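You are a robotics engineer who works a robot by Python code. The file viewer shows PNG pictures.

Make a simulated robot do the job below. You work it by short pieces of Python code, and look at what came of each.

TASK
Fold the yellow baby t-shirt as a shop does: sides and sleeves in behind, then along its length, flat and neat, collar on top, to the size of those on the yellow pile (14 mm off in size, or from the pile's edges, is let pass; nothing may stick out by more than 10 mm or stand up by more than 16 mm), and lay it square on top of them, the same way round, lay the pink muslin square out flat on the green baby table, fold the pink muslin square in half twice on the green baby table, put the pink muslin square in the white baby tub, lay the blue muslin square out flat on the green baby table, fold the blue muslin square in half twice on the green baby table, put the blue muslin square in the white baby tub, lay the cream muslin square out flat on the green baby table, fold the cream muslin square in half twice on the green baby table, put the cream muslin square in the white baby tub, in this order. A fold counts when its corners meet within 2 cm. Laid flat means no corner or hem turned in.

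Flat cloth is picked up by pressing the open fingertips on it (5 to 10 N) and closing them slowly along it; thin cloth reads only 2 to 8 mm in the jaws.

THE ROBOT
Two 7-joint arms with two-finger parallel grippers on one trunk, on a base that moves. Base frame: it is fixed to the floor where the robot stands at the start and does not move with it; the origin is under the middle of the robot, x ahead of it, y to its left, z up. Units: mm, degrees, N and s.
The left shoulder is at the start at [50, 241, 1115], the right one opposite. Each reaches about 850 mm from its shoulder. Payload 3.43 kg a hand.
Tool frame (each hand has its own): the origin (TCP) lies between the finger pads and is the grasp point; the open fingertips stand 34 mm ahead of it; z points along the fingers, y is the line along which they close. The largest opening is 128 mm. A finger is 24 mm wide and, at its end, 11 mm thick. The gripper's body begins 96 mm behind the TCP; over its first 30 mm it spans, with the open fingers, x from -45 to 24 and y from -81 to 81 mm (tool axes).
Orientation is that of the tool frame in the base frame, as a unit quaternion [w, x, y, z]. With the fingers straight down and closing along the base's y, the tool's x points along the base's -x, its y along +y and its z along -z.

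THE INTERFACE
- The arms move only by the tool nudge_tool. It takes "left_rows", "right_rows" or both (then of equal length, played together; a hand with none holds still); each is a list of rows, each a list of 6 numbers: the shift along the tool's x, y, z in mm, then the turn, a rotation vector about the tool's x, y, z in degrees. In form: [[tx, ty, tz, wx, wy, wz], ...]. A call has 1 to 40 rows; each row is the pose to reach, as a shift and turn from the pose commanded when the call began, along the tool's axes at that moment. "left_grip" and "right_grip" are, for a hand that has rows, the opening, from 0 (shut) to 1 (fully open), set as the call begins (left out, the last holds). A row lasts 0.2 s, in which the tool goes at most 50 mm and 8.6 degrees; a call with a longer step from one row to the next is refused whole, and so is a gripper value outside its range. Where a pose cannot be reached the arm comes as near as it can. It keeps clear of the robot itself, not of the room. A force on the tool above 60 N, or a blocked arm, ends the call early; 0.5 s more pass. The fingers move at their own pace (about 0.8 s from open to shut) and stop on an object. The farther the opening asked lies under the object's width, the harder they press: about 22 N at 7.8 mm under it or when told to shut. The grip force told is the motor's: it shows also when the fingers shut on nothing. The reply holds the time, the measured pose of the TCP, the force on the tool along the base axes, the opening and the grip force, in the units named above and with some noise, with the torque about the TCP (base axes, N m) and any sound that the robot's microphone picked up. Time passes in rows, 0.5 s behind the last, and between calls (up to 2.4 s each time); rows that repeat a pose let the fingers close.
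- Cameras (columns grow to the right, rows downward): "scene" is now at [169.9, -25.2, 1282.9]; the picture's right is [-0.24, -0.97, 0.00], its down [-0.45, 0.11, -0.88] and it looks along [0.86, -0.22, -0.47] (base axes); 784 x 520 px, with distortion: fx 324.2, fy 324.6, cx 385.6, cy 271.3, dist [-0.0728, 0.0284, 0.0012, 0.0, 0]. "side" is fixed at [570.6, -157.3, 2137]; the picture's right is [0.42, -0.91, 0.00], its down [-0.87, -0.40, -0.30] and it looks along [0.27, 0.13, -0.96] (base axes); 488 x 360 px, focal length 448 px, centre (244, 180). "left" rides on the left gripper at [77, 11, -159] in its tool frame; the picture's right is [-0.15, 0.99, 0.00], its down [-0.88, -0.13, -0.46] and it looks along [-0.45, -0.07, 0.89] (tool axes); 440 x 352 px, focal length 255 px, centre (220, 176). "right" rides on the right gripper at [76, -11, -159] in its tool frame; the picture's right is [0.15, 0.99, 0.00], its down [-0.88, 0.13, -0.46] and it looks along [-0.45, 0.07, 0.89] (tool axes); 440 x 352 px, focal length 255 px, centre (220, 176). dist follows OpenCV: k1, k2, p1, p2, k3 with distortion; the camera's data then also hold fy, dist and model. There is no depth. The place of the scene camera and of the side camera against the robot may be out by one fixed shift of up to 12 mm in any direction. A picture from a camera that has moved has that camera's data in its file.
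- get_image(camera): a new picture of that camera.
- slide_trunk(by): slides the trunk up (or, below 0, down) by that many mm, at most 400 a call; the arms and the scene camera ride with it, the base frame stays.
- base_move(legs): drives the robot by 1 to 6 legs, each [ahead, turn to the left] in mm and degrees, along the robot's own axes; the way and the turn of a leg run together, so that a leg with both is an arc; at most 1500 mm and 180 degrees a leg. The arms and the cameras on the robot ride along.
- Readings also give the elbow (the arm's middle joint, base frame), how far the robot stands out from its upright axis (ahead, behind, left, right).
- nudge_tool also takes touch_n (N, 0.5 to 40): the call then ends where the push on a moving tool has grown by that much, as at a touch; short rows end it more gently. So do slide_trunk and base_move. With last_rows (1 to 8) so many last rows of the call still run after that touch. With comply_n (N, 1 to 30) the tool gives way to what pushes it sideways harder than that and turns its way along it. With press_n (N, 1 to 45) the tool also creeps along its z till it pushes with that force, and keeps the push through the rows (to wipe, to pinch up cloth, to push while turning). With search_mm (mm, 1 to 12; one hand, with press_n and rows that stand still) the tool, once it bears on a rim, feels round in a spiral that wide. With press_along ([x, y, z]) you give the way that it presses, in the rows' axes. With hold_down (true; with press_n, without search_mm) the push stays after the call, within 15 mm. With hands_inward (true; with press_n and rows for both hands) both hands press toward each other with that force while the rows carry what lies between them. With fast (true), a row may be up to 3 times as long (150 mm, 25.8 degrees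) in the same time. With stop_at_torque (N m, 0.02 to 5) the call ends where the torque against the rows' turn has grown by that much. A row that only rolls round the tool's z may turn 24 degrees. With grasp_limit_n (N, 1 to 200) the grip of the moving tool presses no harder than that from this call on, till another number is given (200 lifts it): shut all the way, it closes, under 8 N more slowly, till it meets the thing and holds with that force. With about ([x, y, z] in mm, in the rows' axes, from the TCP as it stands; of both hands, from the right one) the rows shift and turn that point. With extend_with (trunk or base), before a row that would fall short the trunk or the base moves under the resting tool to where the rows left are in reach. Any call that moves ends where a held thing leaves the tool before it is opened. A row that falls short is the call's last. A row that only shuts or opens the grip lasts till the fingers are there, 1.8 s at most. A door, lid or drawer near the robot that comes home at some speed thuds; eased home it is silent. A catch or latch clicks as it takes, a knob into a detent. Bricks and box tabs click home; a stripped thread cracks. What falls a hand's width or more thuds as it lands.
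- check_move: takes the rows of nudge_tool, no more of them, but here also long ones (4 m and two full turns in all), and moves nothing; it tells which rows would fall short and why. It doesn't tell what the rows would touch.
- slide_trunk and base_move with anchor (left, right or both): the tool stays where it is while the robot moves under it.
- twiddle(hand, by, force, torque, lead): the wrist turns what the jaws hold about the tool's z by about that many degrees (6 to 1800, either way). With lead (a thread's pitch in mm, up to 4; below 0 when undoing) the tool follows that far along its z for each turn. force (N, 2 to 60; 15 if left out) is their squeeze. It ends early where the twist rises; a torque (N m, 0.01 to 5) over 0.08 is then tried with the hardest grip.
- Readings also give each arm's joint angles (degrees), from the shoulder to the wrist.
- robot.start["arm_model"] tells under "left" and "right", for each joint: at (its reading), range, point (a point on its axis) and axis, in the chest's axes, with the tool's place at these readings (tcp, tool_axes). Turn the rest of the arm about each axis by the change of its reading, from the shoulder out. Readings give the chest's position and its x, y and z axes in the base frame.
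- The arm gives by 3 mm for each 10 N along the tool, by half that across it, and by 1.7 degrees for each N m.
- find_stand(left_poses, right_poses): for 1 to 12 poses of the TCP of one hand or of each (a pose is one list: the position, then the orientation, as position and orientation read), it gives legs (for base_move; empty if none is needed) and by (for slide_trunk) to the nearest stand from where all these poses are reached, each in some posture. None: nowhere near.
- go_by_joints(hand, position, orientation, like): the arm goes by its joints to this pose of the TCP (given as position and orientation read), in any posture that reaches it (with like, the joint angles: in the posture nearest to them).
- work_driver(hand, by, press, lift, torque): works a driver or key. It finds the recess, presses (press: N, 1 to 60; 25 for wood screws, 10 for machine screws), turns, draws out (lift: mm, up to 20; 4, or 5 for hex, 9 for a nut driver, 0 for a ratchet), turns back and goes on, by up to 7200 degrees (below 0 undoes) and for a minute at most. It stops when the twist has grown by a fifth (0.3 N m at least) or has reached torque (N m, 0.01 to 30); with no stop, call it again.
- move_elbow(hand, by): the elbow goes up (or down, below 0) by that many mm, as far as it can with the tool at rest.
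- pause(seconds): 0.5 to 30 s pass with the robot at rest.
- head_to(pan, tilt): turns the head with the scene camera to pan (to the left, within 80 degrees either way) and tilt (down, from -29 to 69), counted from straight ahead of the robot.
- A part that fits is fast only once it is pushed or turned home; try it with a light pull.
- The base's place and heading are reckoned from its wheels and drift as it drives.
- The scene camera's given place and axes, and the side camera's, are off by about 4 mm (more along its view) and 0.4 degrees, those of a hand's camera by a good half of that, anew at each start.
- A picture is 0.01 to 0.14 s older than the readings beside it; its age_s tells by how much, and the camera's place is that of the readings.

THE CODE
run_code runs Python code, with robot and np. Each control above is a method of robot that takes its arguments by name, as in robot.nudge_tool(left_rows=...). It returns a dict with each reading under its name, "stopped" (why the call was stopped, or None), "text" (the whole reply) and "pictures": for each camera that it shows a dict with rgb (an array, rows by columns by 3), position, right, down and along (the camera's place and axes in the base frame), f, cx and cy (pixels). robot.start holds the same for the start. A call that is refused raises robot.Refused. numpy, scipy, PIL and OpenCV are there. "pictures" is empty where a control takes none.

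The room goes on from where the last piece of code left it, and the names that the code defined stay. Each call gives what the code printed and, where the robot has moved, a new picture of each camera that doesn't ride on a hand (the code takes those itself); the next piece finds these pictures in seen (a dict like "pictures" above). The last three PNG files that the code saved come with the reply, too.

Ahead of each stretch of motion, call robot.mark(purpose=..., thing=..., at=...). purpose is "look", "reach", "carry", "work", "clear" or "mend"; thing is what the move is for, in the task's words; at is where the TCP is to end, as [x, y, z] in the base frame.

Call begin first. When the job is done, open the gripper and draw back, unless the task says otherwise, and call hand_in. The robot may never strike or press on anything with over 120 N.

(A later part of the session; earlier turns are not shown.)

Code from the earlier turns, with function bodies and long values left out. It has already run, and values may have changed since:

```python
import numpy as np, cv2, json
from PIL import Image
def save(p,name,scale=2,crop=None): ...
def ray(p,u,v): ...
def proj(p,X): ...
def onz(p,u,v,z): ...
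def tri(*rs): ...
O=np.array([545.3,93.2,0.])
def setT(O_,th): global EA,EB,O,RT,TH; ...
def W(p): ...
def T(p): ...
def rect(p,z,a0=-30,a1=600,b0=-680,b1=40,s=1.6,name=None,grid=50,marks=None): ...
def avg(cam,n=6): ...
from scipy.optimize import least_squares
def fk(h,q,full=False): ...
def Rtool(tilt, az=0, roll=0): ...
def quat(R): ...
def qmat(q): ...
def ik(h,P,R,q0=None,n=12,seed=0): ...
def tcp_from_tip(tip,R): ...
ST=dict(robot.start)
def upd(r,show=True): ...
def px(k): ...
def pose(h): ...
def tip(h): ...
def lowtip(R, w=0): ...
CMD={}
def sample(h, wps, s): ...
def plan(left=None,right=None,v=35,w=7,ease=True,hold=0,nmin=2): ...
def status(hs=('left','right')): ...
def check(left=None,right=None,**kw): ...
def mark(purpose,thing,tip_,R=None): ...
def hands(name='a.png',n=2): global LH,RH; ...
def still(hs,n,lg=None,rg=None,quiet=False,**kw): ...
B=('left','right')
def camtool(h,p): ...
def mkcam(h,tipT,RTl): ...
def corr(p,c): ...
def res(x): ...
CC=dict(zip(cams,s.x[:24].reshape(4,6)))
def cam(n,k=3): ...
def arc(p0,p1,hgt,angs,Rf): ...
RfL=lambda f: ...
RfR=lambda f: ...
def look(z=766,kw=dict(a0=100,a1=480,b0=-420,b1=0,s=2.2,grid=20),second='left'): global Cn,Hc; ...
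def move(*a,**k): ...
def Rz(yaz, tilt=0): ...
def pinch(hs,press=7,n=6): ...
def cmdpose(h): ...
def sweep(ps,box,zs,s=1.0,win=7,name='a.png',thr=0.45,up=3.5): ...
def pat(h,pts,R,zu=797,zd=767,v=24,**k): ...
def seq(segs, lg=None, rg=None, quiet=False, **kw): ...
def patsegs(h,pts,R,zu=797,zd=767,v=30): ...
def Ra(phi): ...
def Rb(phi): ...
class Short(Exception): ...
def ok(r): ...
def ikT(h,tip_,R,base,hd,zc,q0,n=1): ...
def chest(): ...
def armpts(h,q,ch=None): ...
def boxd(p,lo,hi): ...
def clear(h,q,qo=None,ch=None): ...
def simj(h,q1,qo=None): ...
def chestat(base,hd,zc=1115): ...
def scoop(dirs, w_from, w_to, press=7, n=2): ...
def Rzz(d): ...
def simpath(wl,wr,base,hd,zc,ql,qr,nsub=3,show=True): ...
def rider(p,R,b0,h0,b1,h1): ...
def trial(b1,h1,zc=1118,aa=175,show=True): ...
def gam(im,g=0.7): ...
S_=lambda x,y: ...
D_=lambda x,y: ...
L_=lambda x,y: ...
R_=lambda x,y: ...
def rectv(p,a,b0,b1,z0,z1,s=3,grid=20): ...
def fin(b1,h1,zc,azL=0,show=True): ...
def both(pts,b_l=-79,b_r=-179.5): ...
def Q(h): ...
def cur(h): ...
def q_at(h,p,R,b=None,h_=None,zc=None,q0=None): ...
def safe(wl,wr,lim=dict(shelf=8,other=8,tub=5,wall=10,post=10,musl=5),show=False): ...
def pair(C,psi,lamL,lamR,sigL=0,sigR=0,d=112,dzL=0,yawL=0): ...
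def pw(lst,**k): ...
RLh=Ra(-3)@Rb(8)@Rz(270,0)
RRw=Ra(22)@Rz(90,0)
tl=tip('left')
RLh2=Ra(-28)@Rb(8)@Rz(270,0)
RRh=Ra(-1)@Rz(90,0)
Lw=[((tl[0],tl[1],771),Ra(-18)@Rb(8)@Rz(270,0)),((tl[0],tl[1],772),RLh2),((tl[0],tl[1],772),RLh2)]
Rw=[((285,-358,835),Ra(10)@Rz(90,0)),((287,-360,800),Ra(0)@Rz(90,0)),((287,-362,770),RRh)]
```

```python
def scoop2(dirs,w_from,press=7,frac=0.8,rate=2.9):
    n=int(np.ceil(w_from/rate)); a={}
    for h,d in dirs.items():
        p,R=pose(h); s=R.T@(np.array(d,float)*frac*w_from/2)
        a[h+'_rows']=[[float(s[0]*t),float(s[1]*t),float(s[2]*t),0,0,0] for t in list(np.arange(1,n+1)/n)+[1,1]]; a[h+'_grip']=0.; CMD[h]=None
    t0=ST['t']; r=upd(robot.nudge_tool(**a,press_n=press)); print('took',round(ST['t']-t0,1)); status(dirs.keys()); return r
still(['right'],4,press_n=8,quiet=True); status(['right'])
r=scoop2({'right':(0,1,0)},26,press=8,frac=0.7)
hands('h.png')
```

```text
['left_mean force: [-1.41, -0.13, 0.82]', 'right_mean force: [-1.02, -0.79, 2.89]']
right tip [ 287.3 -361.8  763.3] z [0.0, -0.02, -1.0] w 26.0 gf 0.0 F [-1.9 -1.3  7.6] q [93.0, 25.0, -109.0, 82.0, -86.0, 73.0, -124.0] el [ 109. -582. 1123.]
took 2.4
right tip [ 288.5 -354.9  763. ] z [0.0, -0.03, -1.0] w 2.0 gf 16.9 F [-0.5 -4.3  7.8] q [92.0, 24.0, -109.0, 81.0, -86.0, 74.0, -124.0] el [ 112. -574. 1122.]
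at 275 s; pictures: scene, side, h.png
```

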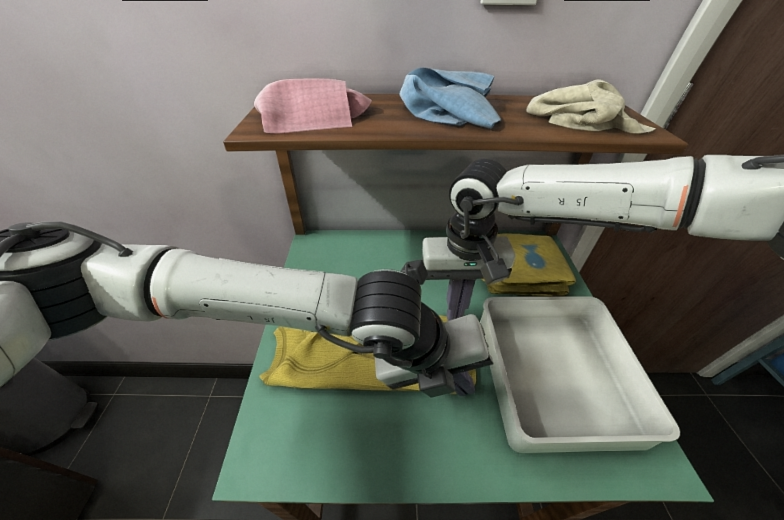

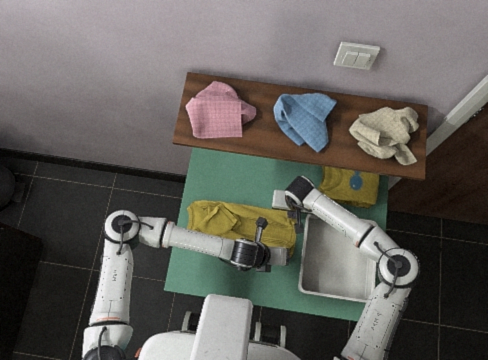

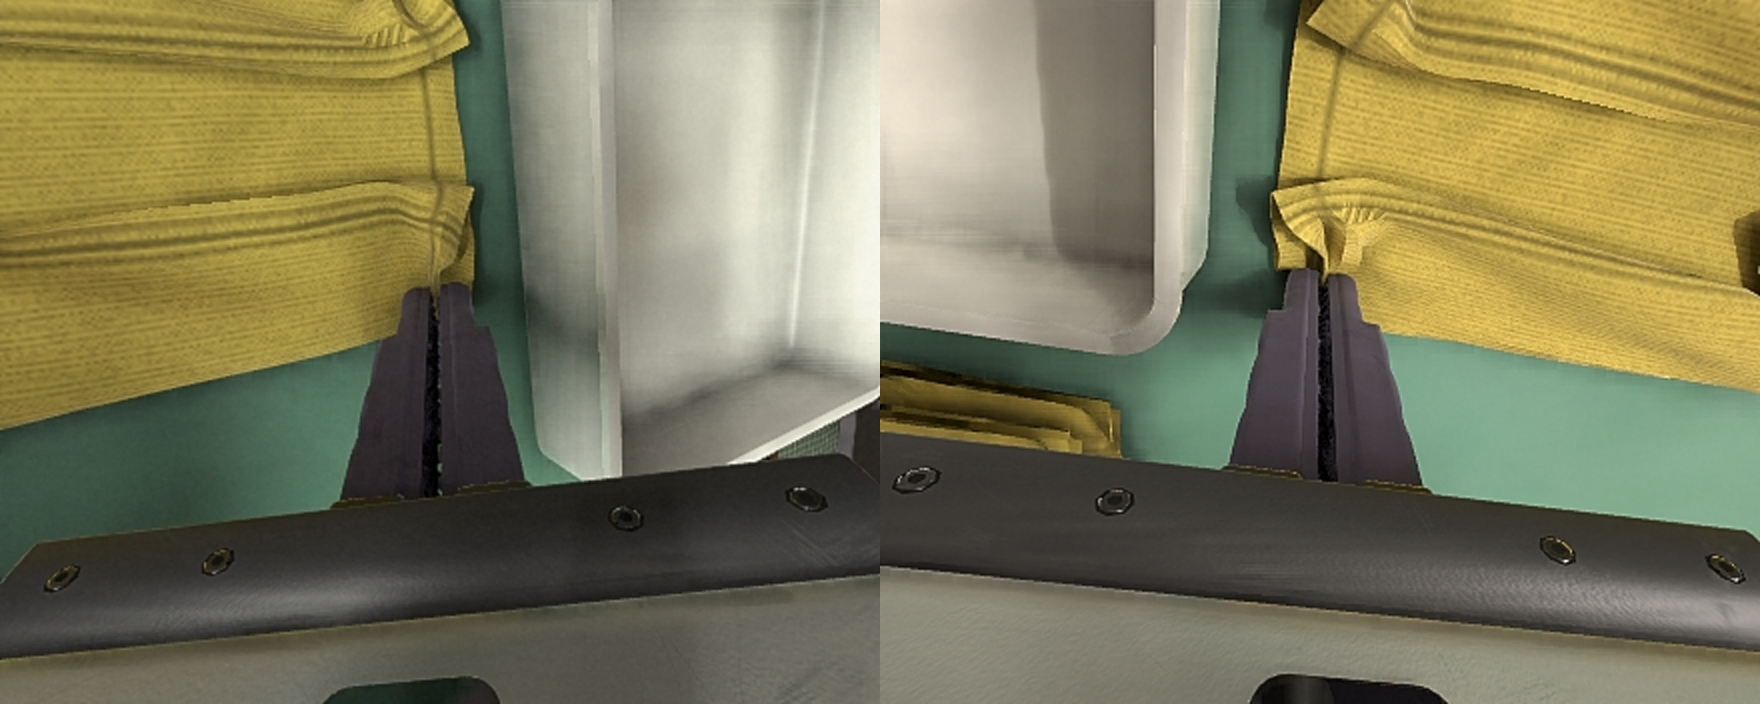

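```python
mark('work','yellow baby t-shirt',(221,-205,902),RRh)
P=[(-335,790,-28,0),(-275,848,-27,2),(-207,902,-22,6)]
Lw=[((153,b+1,z),Ra(l)@Rb(8)@Rz(270,0)) for b,z,l,rr in P]; Rw=[((288,b-1,z),Ra(rr)@Rb(1)@Rz(90,0)) for b,z,l,rr in P]
safe(Lw,Rw)
r=ok(move(Lw,Rw,v=24))
hands('h.png')
```

```text
{'shelf': 14.0, 'musl': 40.0, 'tub': 17.0, 'table': 0.0, 'wall': 217.0, 'post': 243.0, 'pile': 71.0, 'other': 33.0}
["left joints allow a turn about the tool's z of: [260.0, -80.0]", "right joints allow a turn about the tool's z of: [310.0, -50.0]"]
left tip [ 153.1 -206.7  902. ] z [0.13, -0.37, -0.92] w 2.4 gf 22.0 F [-0.6 -0.6  0.9] q [93.0, 38.0, -86.0, 124.0, -92.0, 71.0, 89.0] el [  79.  190. 1132.]
right tip [ 287.4 -207.6  901.5] z [0.01, 0.11, -0.99] w 2.0 gf 16.4 F [-0.2 -0.1  0.2] q [101.0, 8.0, -97.0, 71.0, -75.0, 82.0, -118.0] el [ 125. -492. 1174.]
at 277 s; pictures: scene, side, h.png
```

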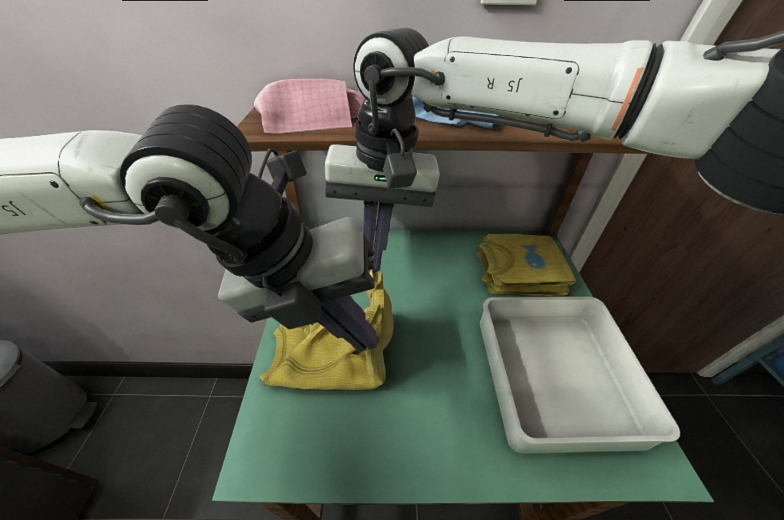

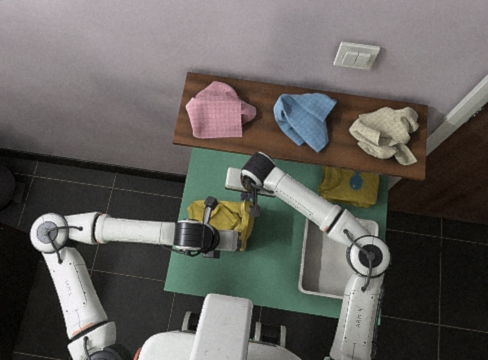

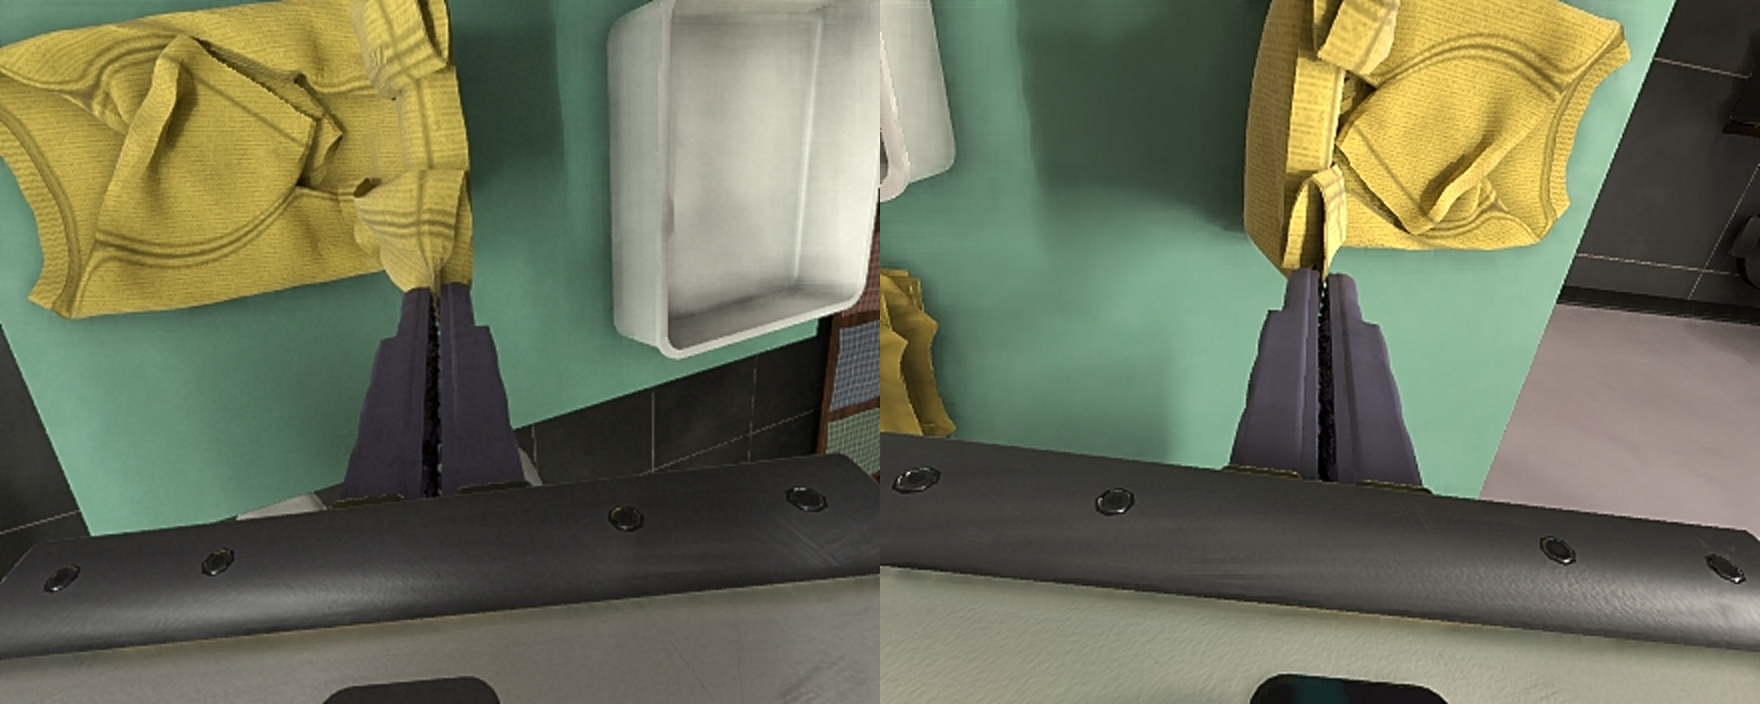

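```python
Cb=cam('scene',3)
r=upd(robot.base_move(legs=[[0,16]],anchor='both')); CMD['left']=CMD['right']=None
status(); c,A=chest(); print(c,np.degrees(np.arctan2(A[1,0],A[0,0])))
Cn=cam('scene',3); Lc=cam('left',2)
kw=dict(a0=-20,a1=330,b0=-680,b1=20,s=1.6,grid=50)
Image.fromarray(np.vstack([rect(Cb,762,**kw),rect(Cn,762,**kw)])).save('a.png')
```

```text
left tip [ 154.2 -208.3  902.1] z [0.14, -0.37, -0.92] w 2.4 gf 21.4 F [0.6 0.5 1.8] q [93.0, 18.0, -86.0, 109.0, -89.0, 70.0, 78.0] el [  23.  176. 1132.]
right tip [ 287.9 -208.9  901.1] z [0.02, 0.12, -0.99] w 2.0 gf 16.5 F [0.7 0.9 0.5] q [104.0, 34.0, -100.0, 93.0, -77.0, 81.0, -107.0] el [ 179. -522. 1179.]
[-228.3 -224.3 1115.9] 15.671174865700252
at 281 s; pictures: scene, side, a.png
```

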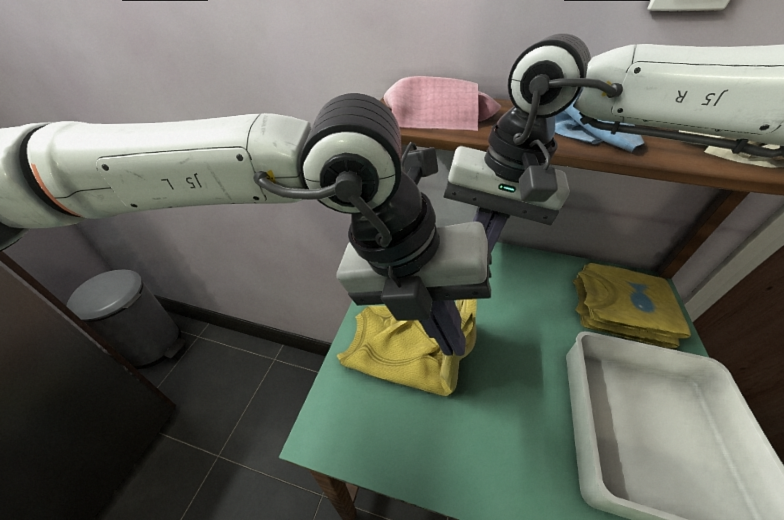

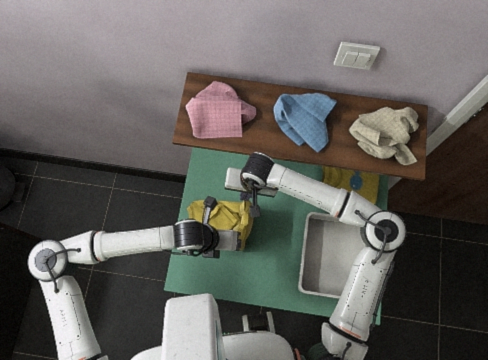

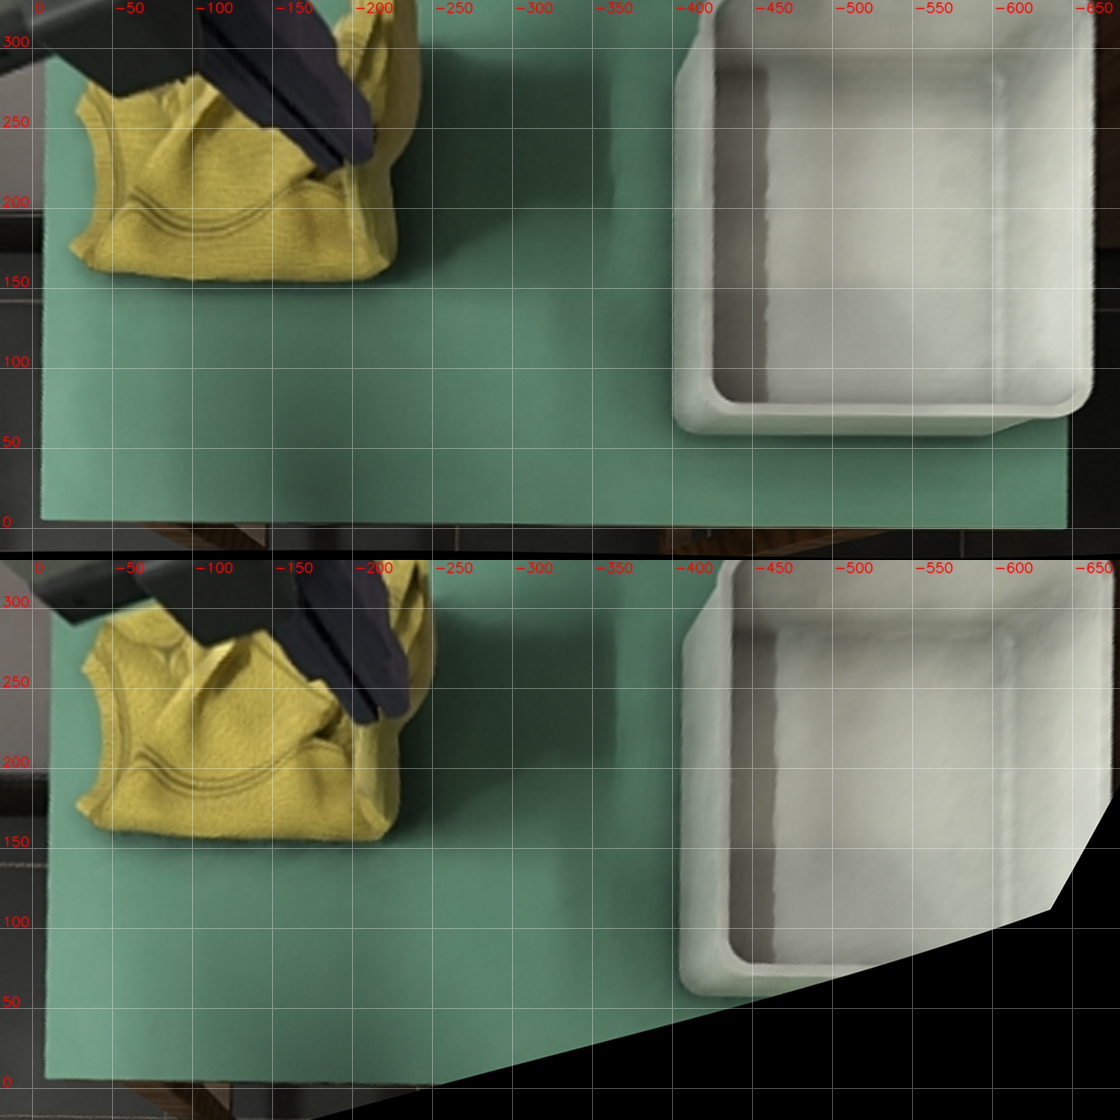

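```python
def green(p,P):
    uv=(proj(p,W(P))-0.5).astype(np.float32); H_,W_=p['rgb'].shape[:2]
    v=cv2.remap(p['rgb'].astype(np.float32),uv[:,0][None],uv[:,1][None],cv2.INTER_LINEAR)[0]
    g=v[:,1]-v[:,0]; bad=(uv[:,0]<3)|(uv[:,1]<3)|(uv[:,0]>W_-4)|(uv[:,1]>H_-4)
    return g,v,bad.any()
def edgeat(p,pt,n,span=14):
    # n points out of the green area
    s=np.arange(-span,span+.01,.25); P=np.c_[pt[0]+n[0]*s,pt[1]+n[1]*s,np.full(len(s),762.)]
    g,v,bad=green(p,P)
    if bad: return None
    gi,go=g[:12].mean(),g[-12:].mean()
    if gi<18 or go>gi*.45 or g[:12].std()>3: return None
    k=np.argmax(g<(gi+go)/2); return s[k]
EDG=[((a,-6.5),(0,1)) for a in range(20,520,20)]+[((3,b),(-1,0)) for b in range(-30,-640,-25)]+[((a,-400),(0,-1)) for a in range(90,270,15)]+[((58,b),(1,0)) for b in range(-440,-590,-25)]+[((a,-646),(0,-1)) for a in (15,30,45)]
REF=[]
for pt,n in EDG:
    d=edgeat(Cb,pt,n)
    if d is not None: REF.append(((pt[0]+n[0]*d,pt[1]+n[1]*d),n))
# complete the left edge as a straight line
le=np.array([r_[0] for r_ in REF if r_[1]==(0,1)]); fit=np.polyfit(le[:,0],le[:,1],1); print(len(REF),fit,le[:,0].max())
REF=[r_ for r_ in REF if r_[1]!=(0,1)]+[((a,np.polyval(fit,min(a,300))),(0,1)) for a in range(20,330,20)]
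def register(ps,apply=True,it=2):
    global O,RT
    for _ in range(it if apply else 1):
        A_=[];y=[]
        for p in ps:
            for pt,n in REF:
                d=edgeat(p,pt,n,18)
                if d is not None: A_.append([n[0],n[1],(-(pt[1]+250)*n[0]+(pt[0]-150)*n[1])/300]); y.append(d)
        A_=np.array(A_,float);y=np.array(y); r_=least_squares(lambda x:np.r_[A_@x-y,0.05*x],np.zeros(3),loss='cauchy',f_scale=.8); x=r_.x; th=x[2]/300
        print('n',len(y),'shift',x[:2].round(1),'deg',round(np.degrees(th),2),'res',np.median(abs(A_@x-y)).round(2))
        if apply:
            M=Rzz(np.degrees(th)); c0=np.array([150,-250,0.]); t=c0+np.r_[x[:2],0]-M@c0
            O=O+RT@t; RT=RT@M
    if apply:
        for h in B: CMD[h]=None
register([Cn]); register([Lc],apply=False); print(O, np.degrees(np.arctan2(RT[1,0],RT[0,0]))); status()
```

```text
51 [-0.  -5.1] 280.0
n 27 shift [-0.2 -3.2] deg -0.31 res 0.26
n 26 shift [-0.3 -0.2] deg -0.01 res 0.18
n 31 shift [5.1 1.5] deg -0.08 res 0.28
[546.9  91.    0. ] 16.02309930147546
left tip [ 154.4 -204.9  902.1] z [0.14, -0.37, -0.92] w 2.4 gf 21.4 F [0.6 0.5 1.8] q [93.0, 18.0, -86.0, 109.0, -89.0, 70.0, 78.0] el [  21.  179. 1132.]
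right tip [ 288.1 -204.7  901.1] z [0.02, 0.12, -0.99] w 2.0 gf 16.5 F [0.7 0.9 0.5] q [104.0, 34.0, -100.0, 93.0, -77.0, 81.0, -107.0] el [ 181. -518. 1179.]
at 281 s; pictures: none, as the robot has not moved
```

```python
P=[(-135,852,-17,12),(-80,803,-13,16),(-57,783,-11,17)]
Lw=[((157,b+1,z),Ra(l)@Rb(6)@Rz(270,0)) for b,z,l,rr in P]; Rw=[((288,b-1,z),Ra(rr)@Rb(1)@Rz(90,0)) for b,z,l,rr in P]
mark('work','yellow baby t-shirt',(222,-57,783),RRh)
safe(Lw,Rw)
r=ok(move(Lw,Rw,v=24))
hands('h.png'); Cn=cam('scene',3); Lc=corr(LH,CC['left']); Rc=corr(RH,CC['right'])
kw=dict(a0=120,a1=330,b0=-230,b1=0,s=2.6,grid=20)
Image.fromarray(np.hstack([rect(p,772,**kw) for p in (Cn,Lc,Rc)])).save('a.png')
```

```text
{'shelf': 15.0, 'musl': 40.0, 'tub': 182.0, 'table': 15.0, 'wall': 220.0, 'post': 199.0, 'pile': 234.0, 'other': 22.0}
["left joints allow a turn about the tool's z of: [230.0, -110.0]", "right joints allow a turn about the tool's z of: [280.0, -60.0]"]
left tip [156.9 -55.7 782.9] z [0.1, -0.19, -0.98] w 2.4 gf 21.5 F [-0.4 -1.7  1.7] q [84.0, 34.0, -96.0, 110.0, -97.0, 70.0, 61.0] el [ -33.  247. 1087.]
right tip [287.7 -57.8 782.8] z [0.02, 0.29, -0.96] w 2.0 gf 16.6 F [-0.7 -1.7  0.2] q [88.0, 15.0, -101.0, 76.0, -86.0, 62.0, -104.0] el [ 196. -418. 1101.]
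at 283 s; pictures: scene, side, h.png, a.png
```

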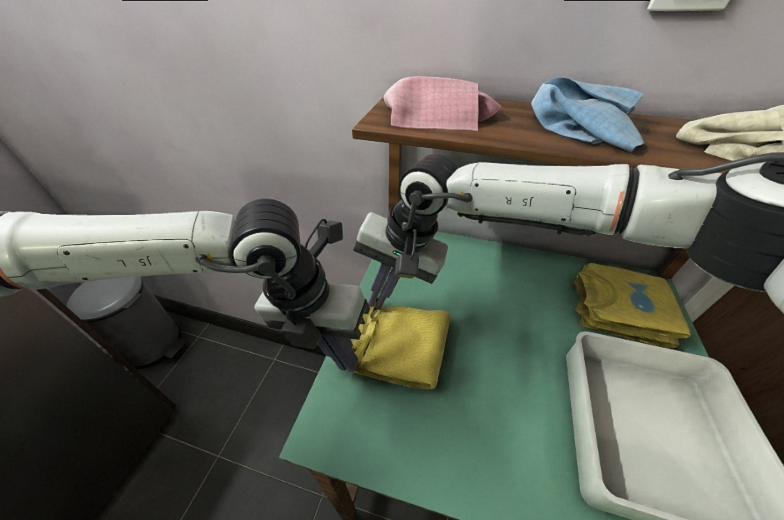

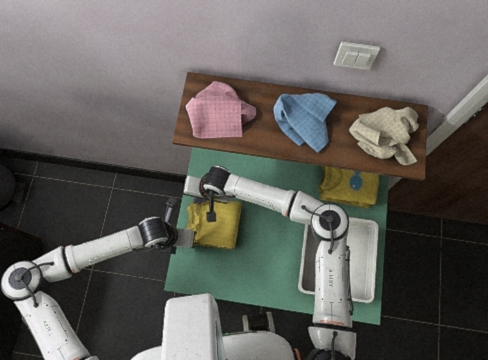

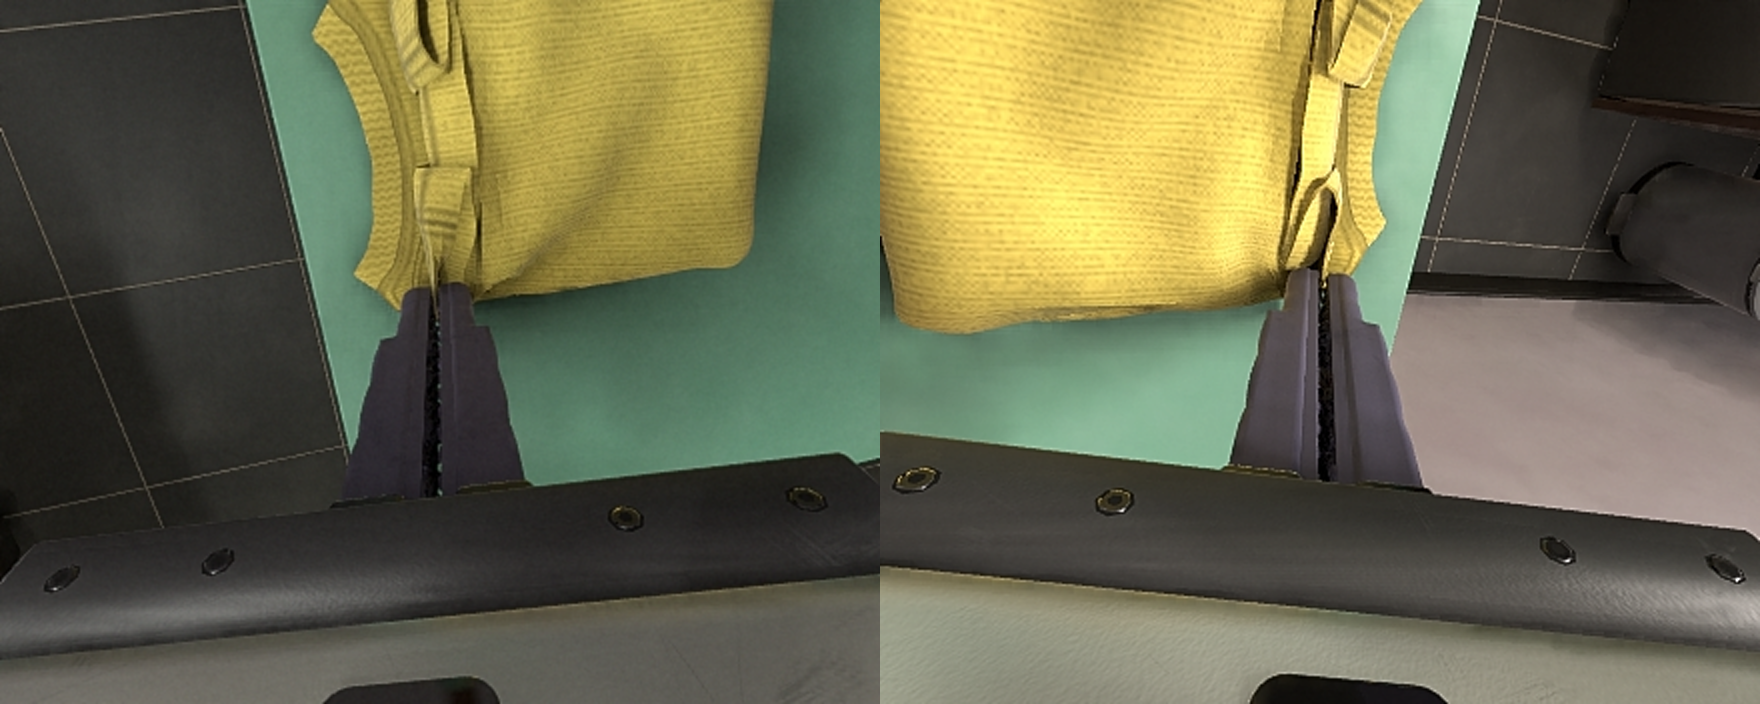

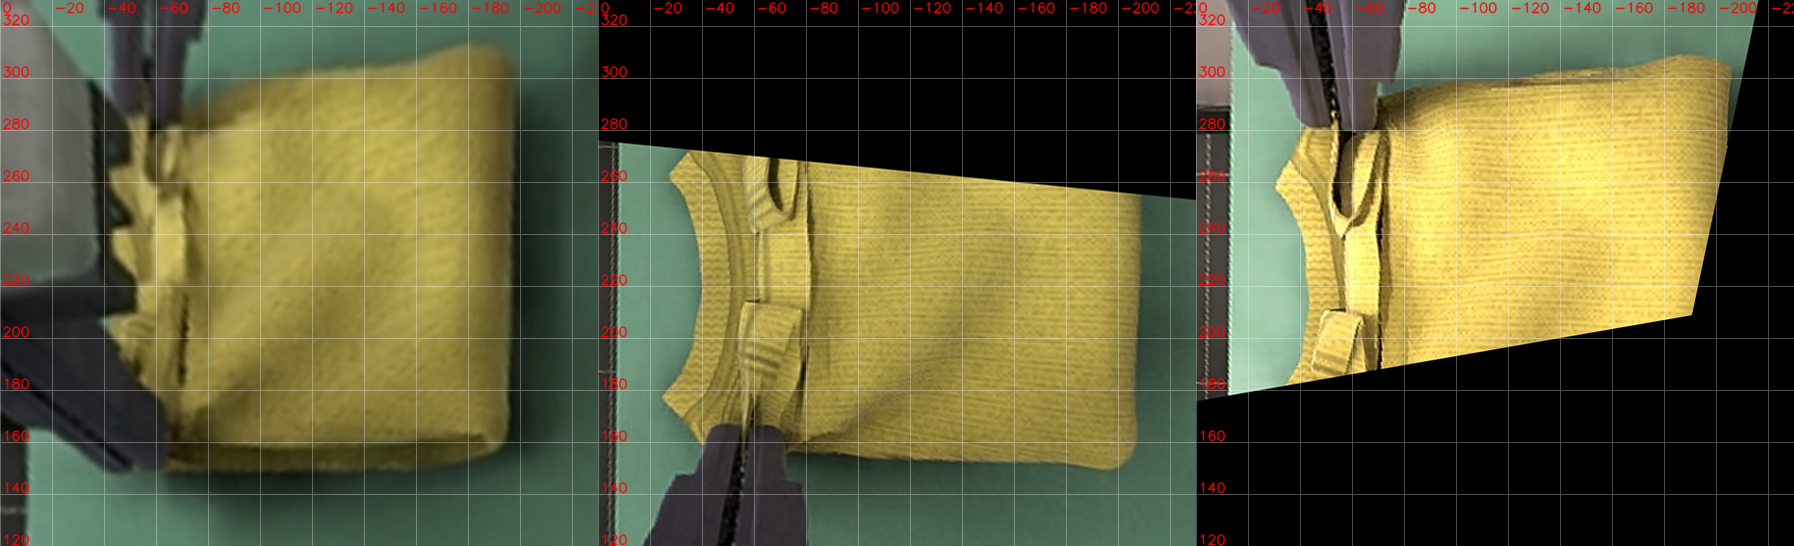

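```python
RLa=Ra(-11)@Rb(6)@Rz(270,0); RRa=Ra(17)@Rb(1)@Rz(90,0)
mark('clear','yellow baby t-shirt',(222,-45,815),RRa)
La=[((157,-55,782),RLa)]; Ra0=[((288,-57,782),RRa)]
Lb_=[((157,-40,783),RLa)]; Ra1=[((288,-42,783),RRa)]
Lc_=[((160,-36,815),Ra(-14)@Rb(3)@Rz(270,0))]; Ra2=[((285,-40,815),RRa)]
safe(La+Lb_+Lc_,Ra0+Ra1+Ra2)
r=ok(seq([dict(left=La,right=Ra0),dict(left=Lb_,right=Ra1,v=10),dict(left=Lc_,right=Ra2,v=20)],lg=14,rg=14))
hands('h.png'); Cn=cam('scene',3); Lc=corr(LH,CC['left']); Rc=corr(RH,CC['right'])
Image.fromarray(np.hstack([rect(p,772,**kw) for p in (Cn,Lc,Rc)])).save('a.png')
```

```text
{'shelf': 17.0, 'musl': 44.0, 'tub': 192.0, 'table': 14.0, 'wall': 220.0, 'post': 198.0, 'pile': 259.0, 'other': 14.0}
t 290.8 rows 11
left tip [160.  -36.  815.1] z [0.06, -0.24, -0.97] w 14.4 gf 0.1 F [-0.6 -1.3  1.4] q [88.0, 38.0, -94.0, 107.0, -88.0, 72.0, 54.0] el [ -46.  260. 1104.]
right tip [284.3 -40.  814.8] z [0.02, 0.29, -0.96] w 14.0 gf 0.0 F [ 0.9 -0.2  0.7] q [91.0, 13.0, -100.0, 75.0, -83.0, 64.0, -103.0] el [ 195. -404. 1119.]
at 291 s; pictures: scene, side, h.png, a.png
```

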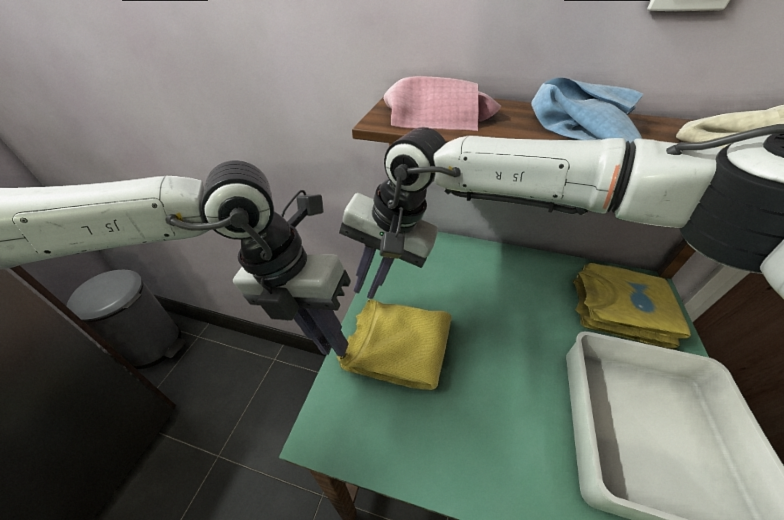

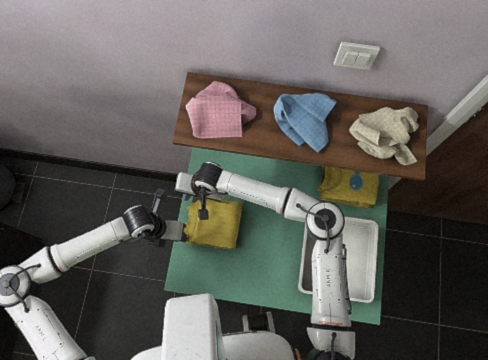

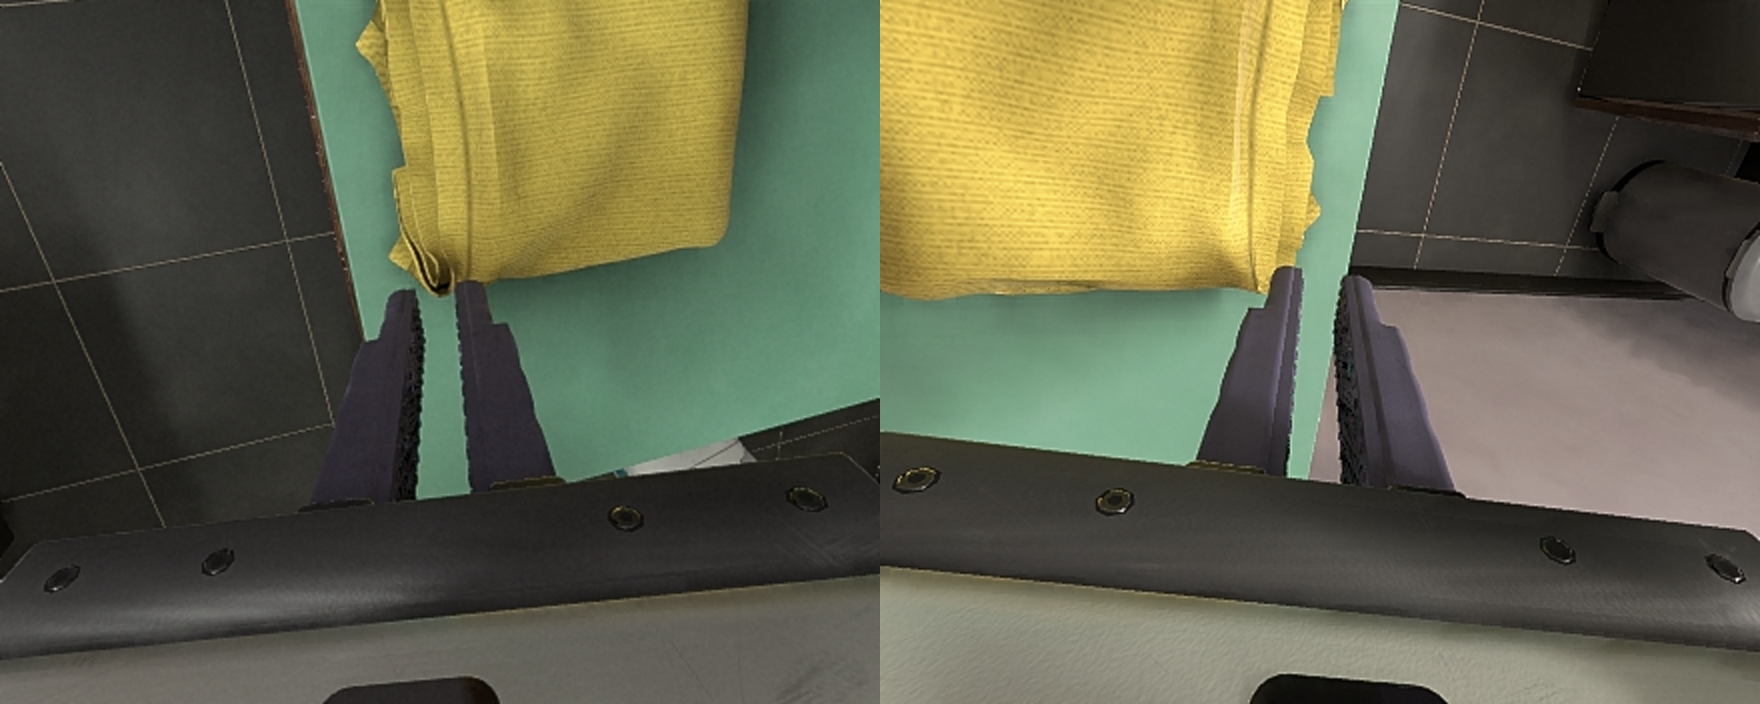

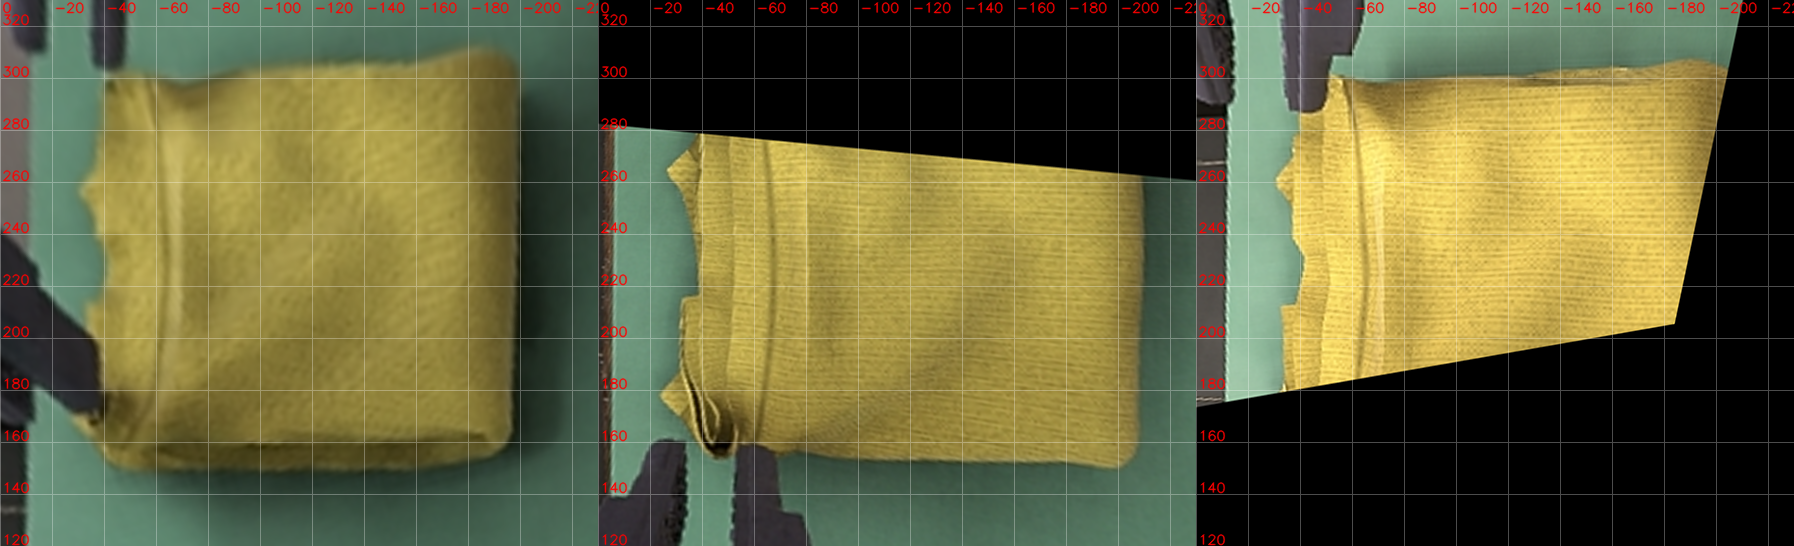

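```python
RLg=Ra(-9)@Rz(270,0); RRw=Ra(22)@Rb(1)@Rz(90,0)
mark('reach','yellow baby t-shirt',(163,-44,767),RLg)
Lw=[((163,-43,797),RLg),((163,-44,771),RLg)]; Rw=[((285,-46,815),RRw),((285,-48,813),RRw)]
safe(Lw,Rw)
r=ok(move(Lw,Rw,lg=38,rg=35,v=16))
still(['left'],4,press_n=8,quiet=True); status(['left'])
hands('h.png')
```

```text
{'shelf': 20.0, 'musl': 45.0, 'tub': 202.0, 'table': 6.0, 'wall': 223.0, 'post': 201.0, 'pile': 266.0, 'other': 9.0}
["left joints allow a turn about the tool's z of: [220.0, -110.0]", "right joints allow a turn about the tool's z of: [280.0, -60.0]"]
left tip [163.3 -44.3 770.7] z [0.0, -0.16, -0.99] w 38.4 gf 0.1 F [-0.2 -0.5  1.7] q [85.0, 30.0, -98.0, 101.0, -91.0, 73.0, 55.0] el [ -19.  232. 1089.]
right tip [284.8 -47.9 813.1] z [0.02, 0.37, -0.93] w 35.0 gf 0.0 F [ 0.5 -1.2  0.8] q [90.0, 18.0, -99.0, 80.0, -84.0, 59.0, -104.0] el [ 197. -433. 1112.]
['left_mean force: [0.12, -0.23, 1.61]', 'right_mean force: [0.81, -1.0, 0.88]']
left tip [163.1 -45.1 764.9] z [0.0, -0.16, -0.99] w 38.4 gf 0.0 F [-0.4  0.8  5.6] q [84.0, 30.0, -98.0, 101.0, -92.0, 73.0, 55.0] el [ -18.  231. 1086.]
at 293 s; pictures: scene, side, h.png
```

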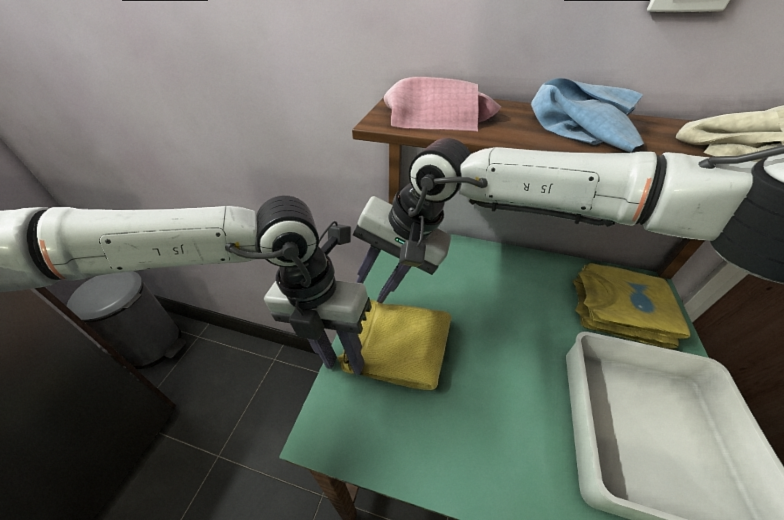

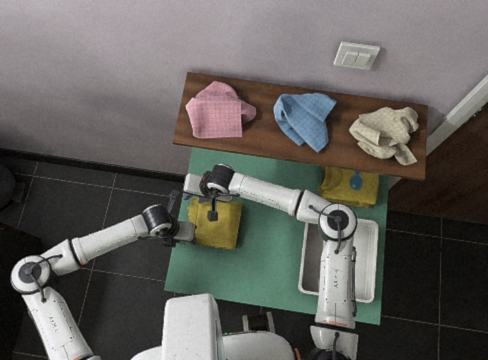

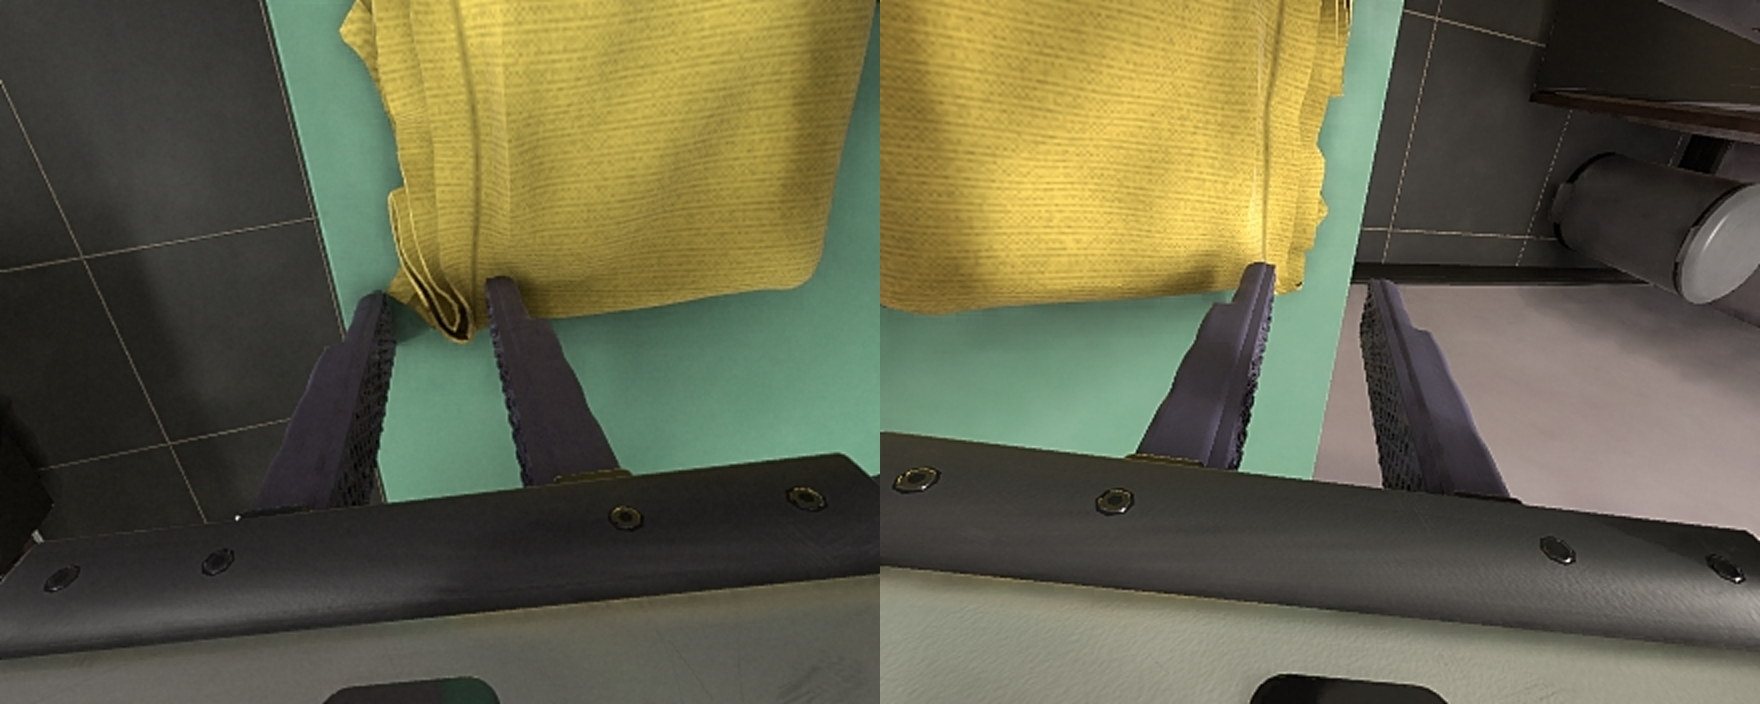

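```python
r=scoop2({'left':(0,-1,0)},38,press=7,frac=0.7)
hands('h.png')
```

```text
took 5.3
left tip [163.6 -57.  767.1] z [0.0, -0.16, -0.99] w 4.0 gf 21.8 F [0.6 2.7 6.6] q [84.0, 28.0, -98.0, 101.0, -92.0, 73.0, 57.0] el [ -13.  224. 1086.]
at 299 s; pictures: scene, side, h.png
```

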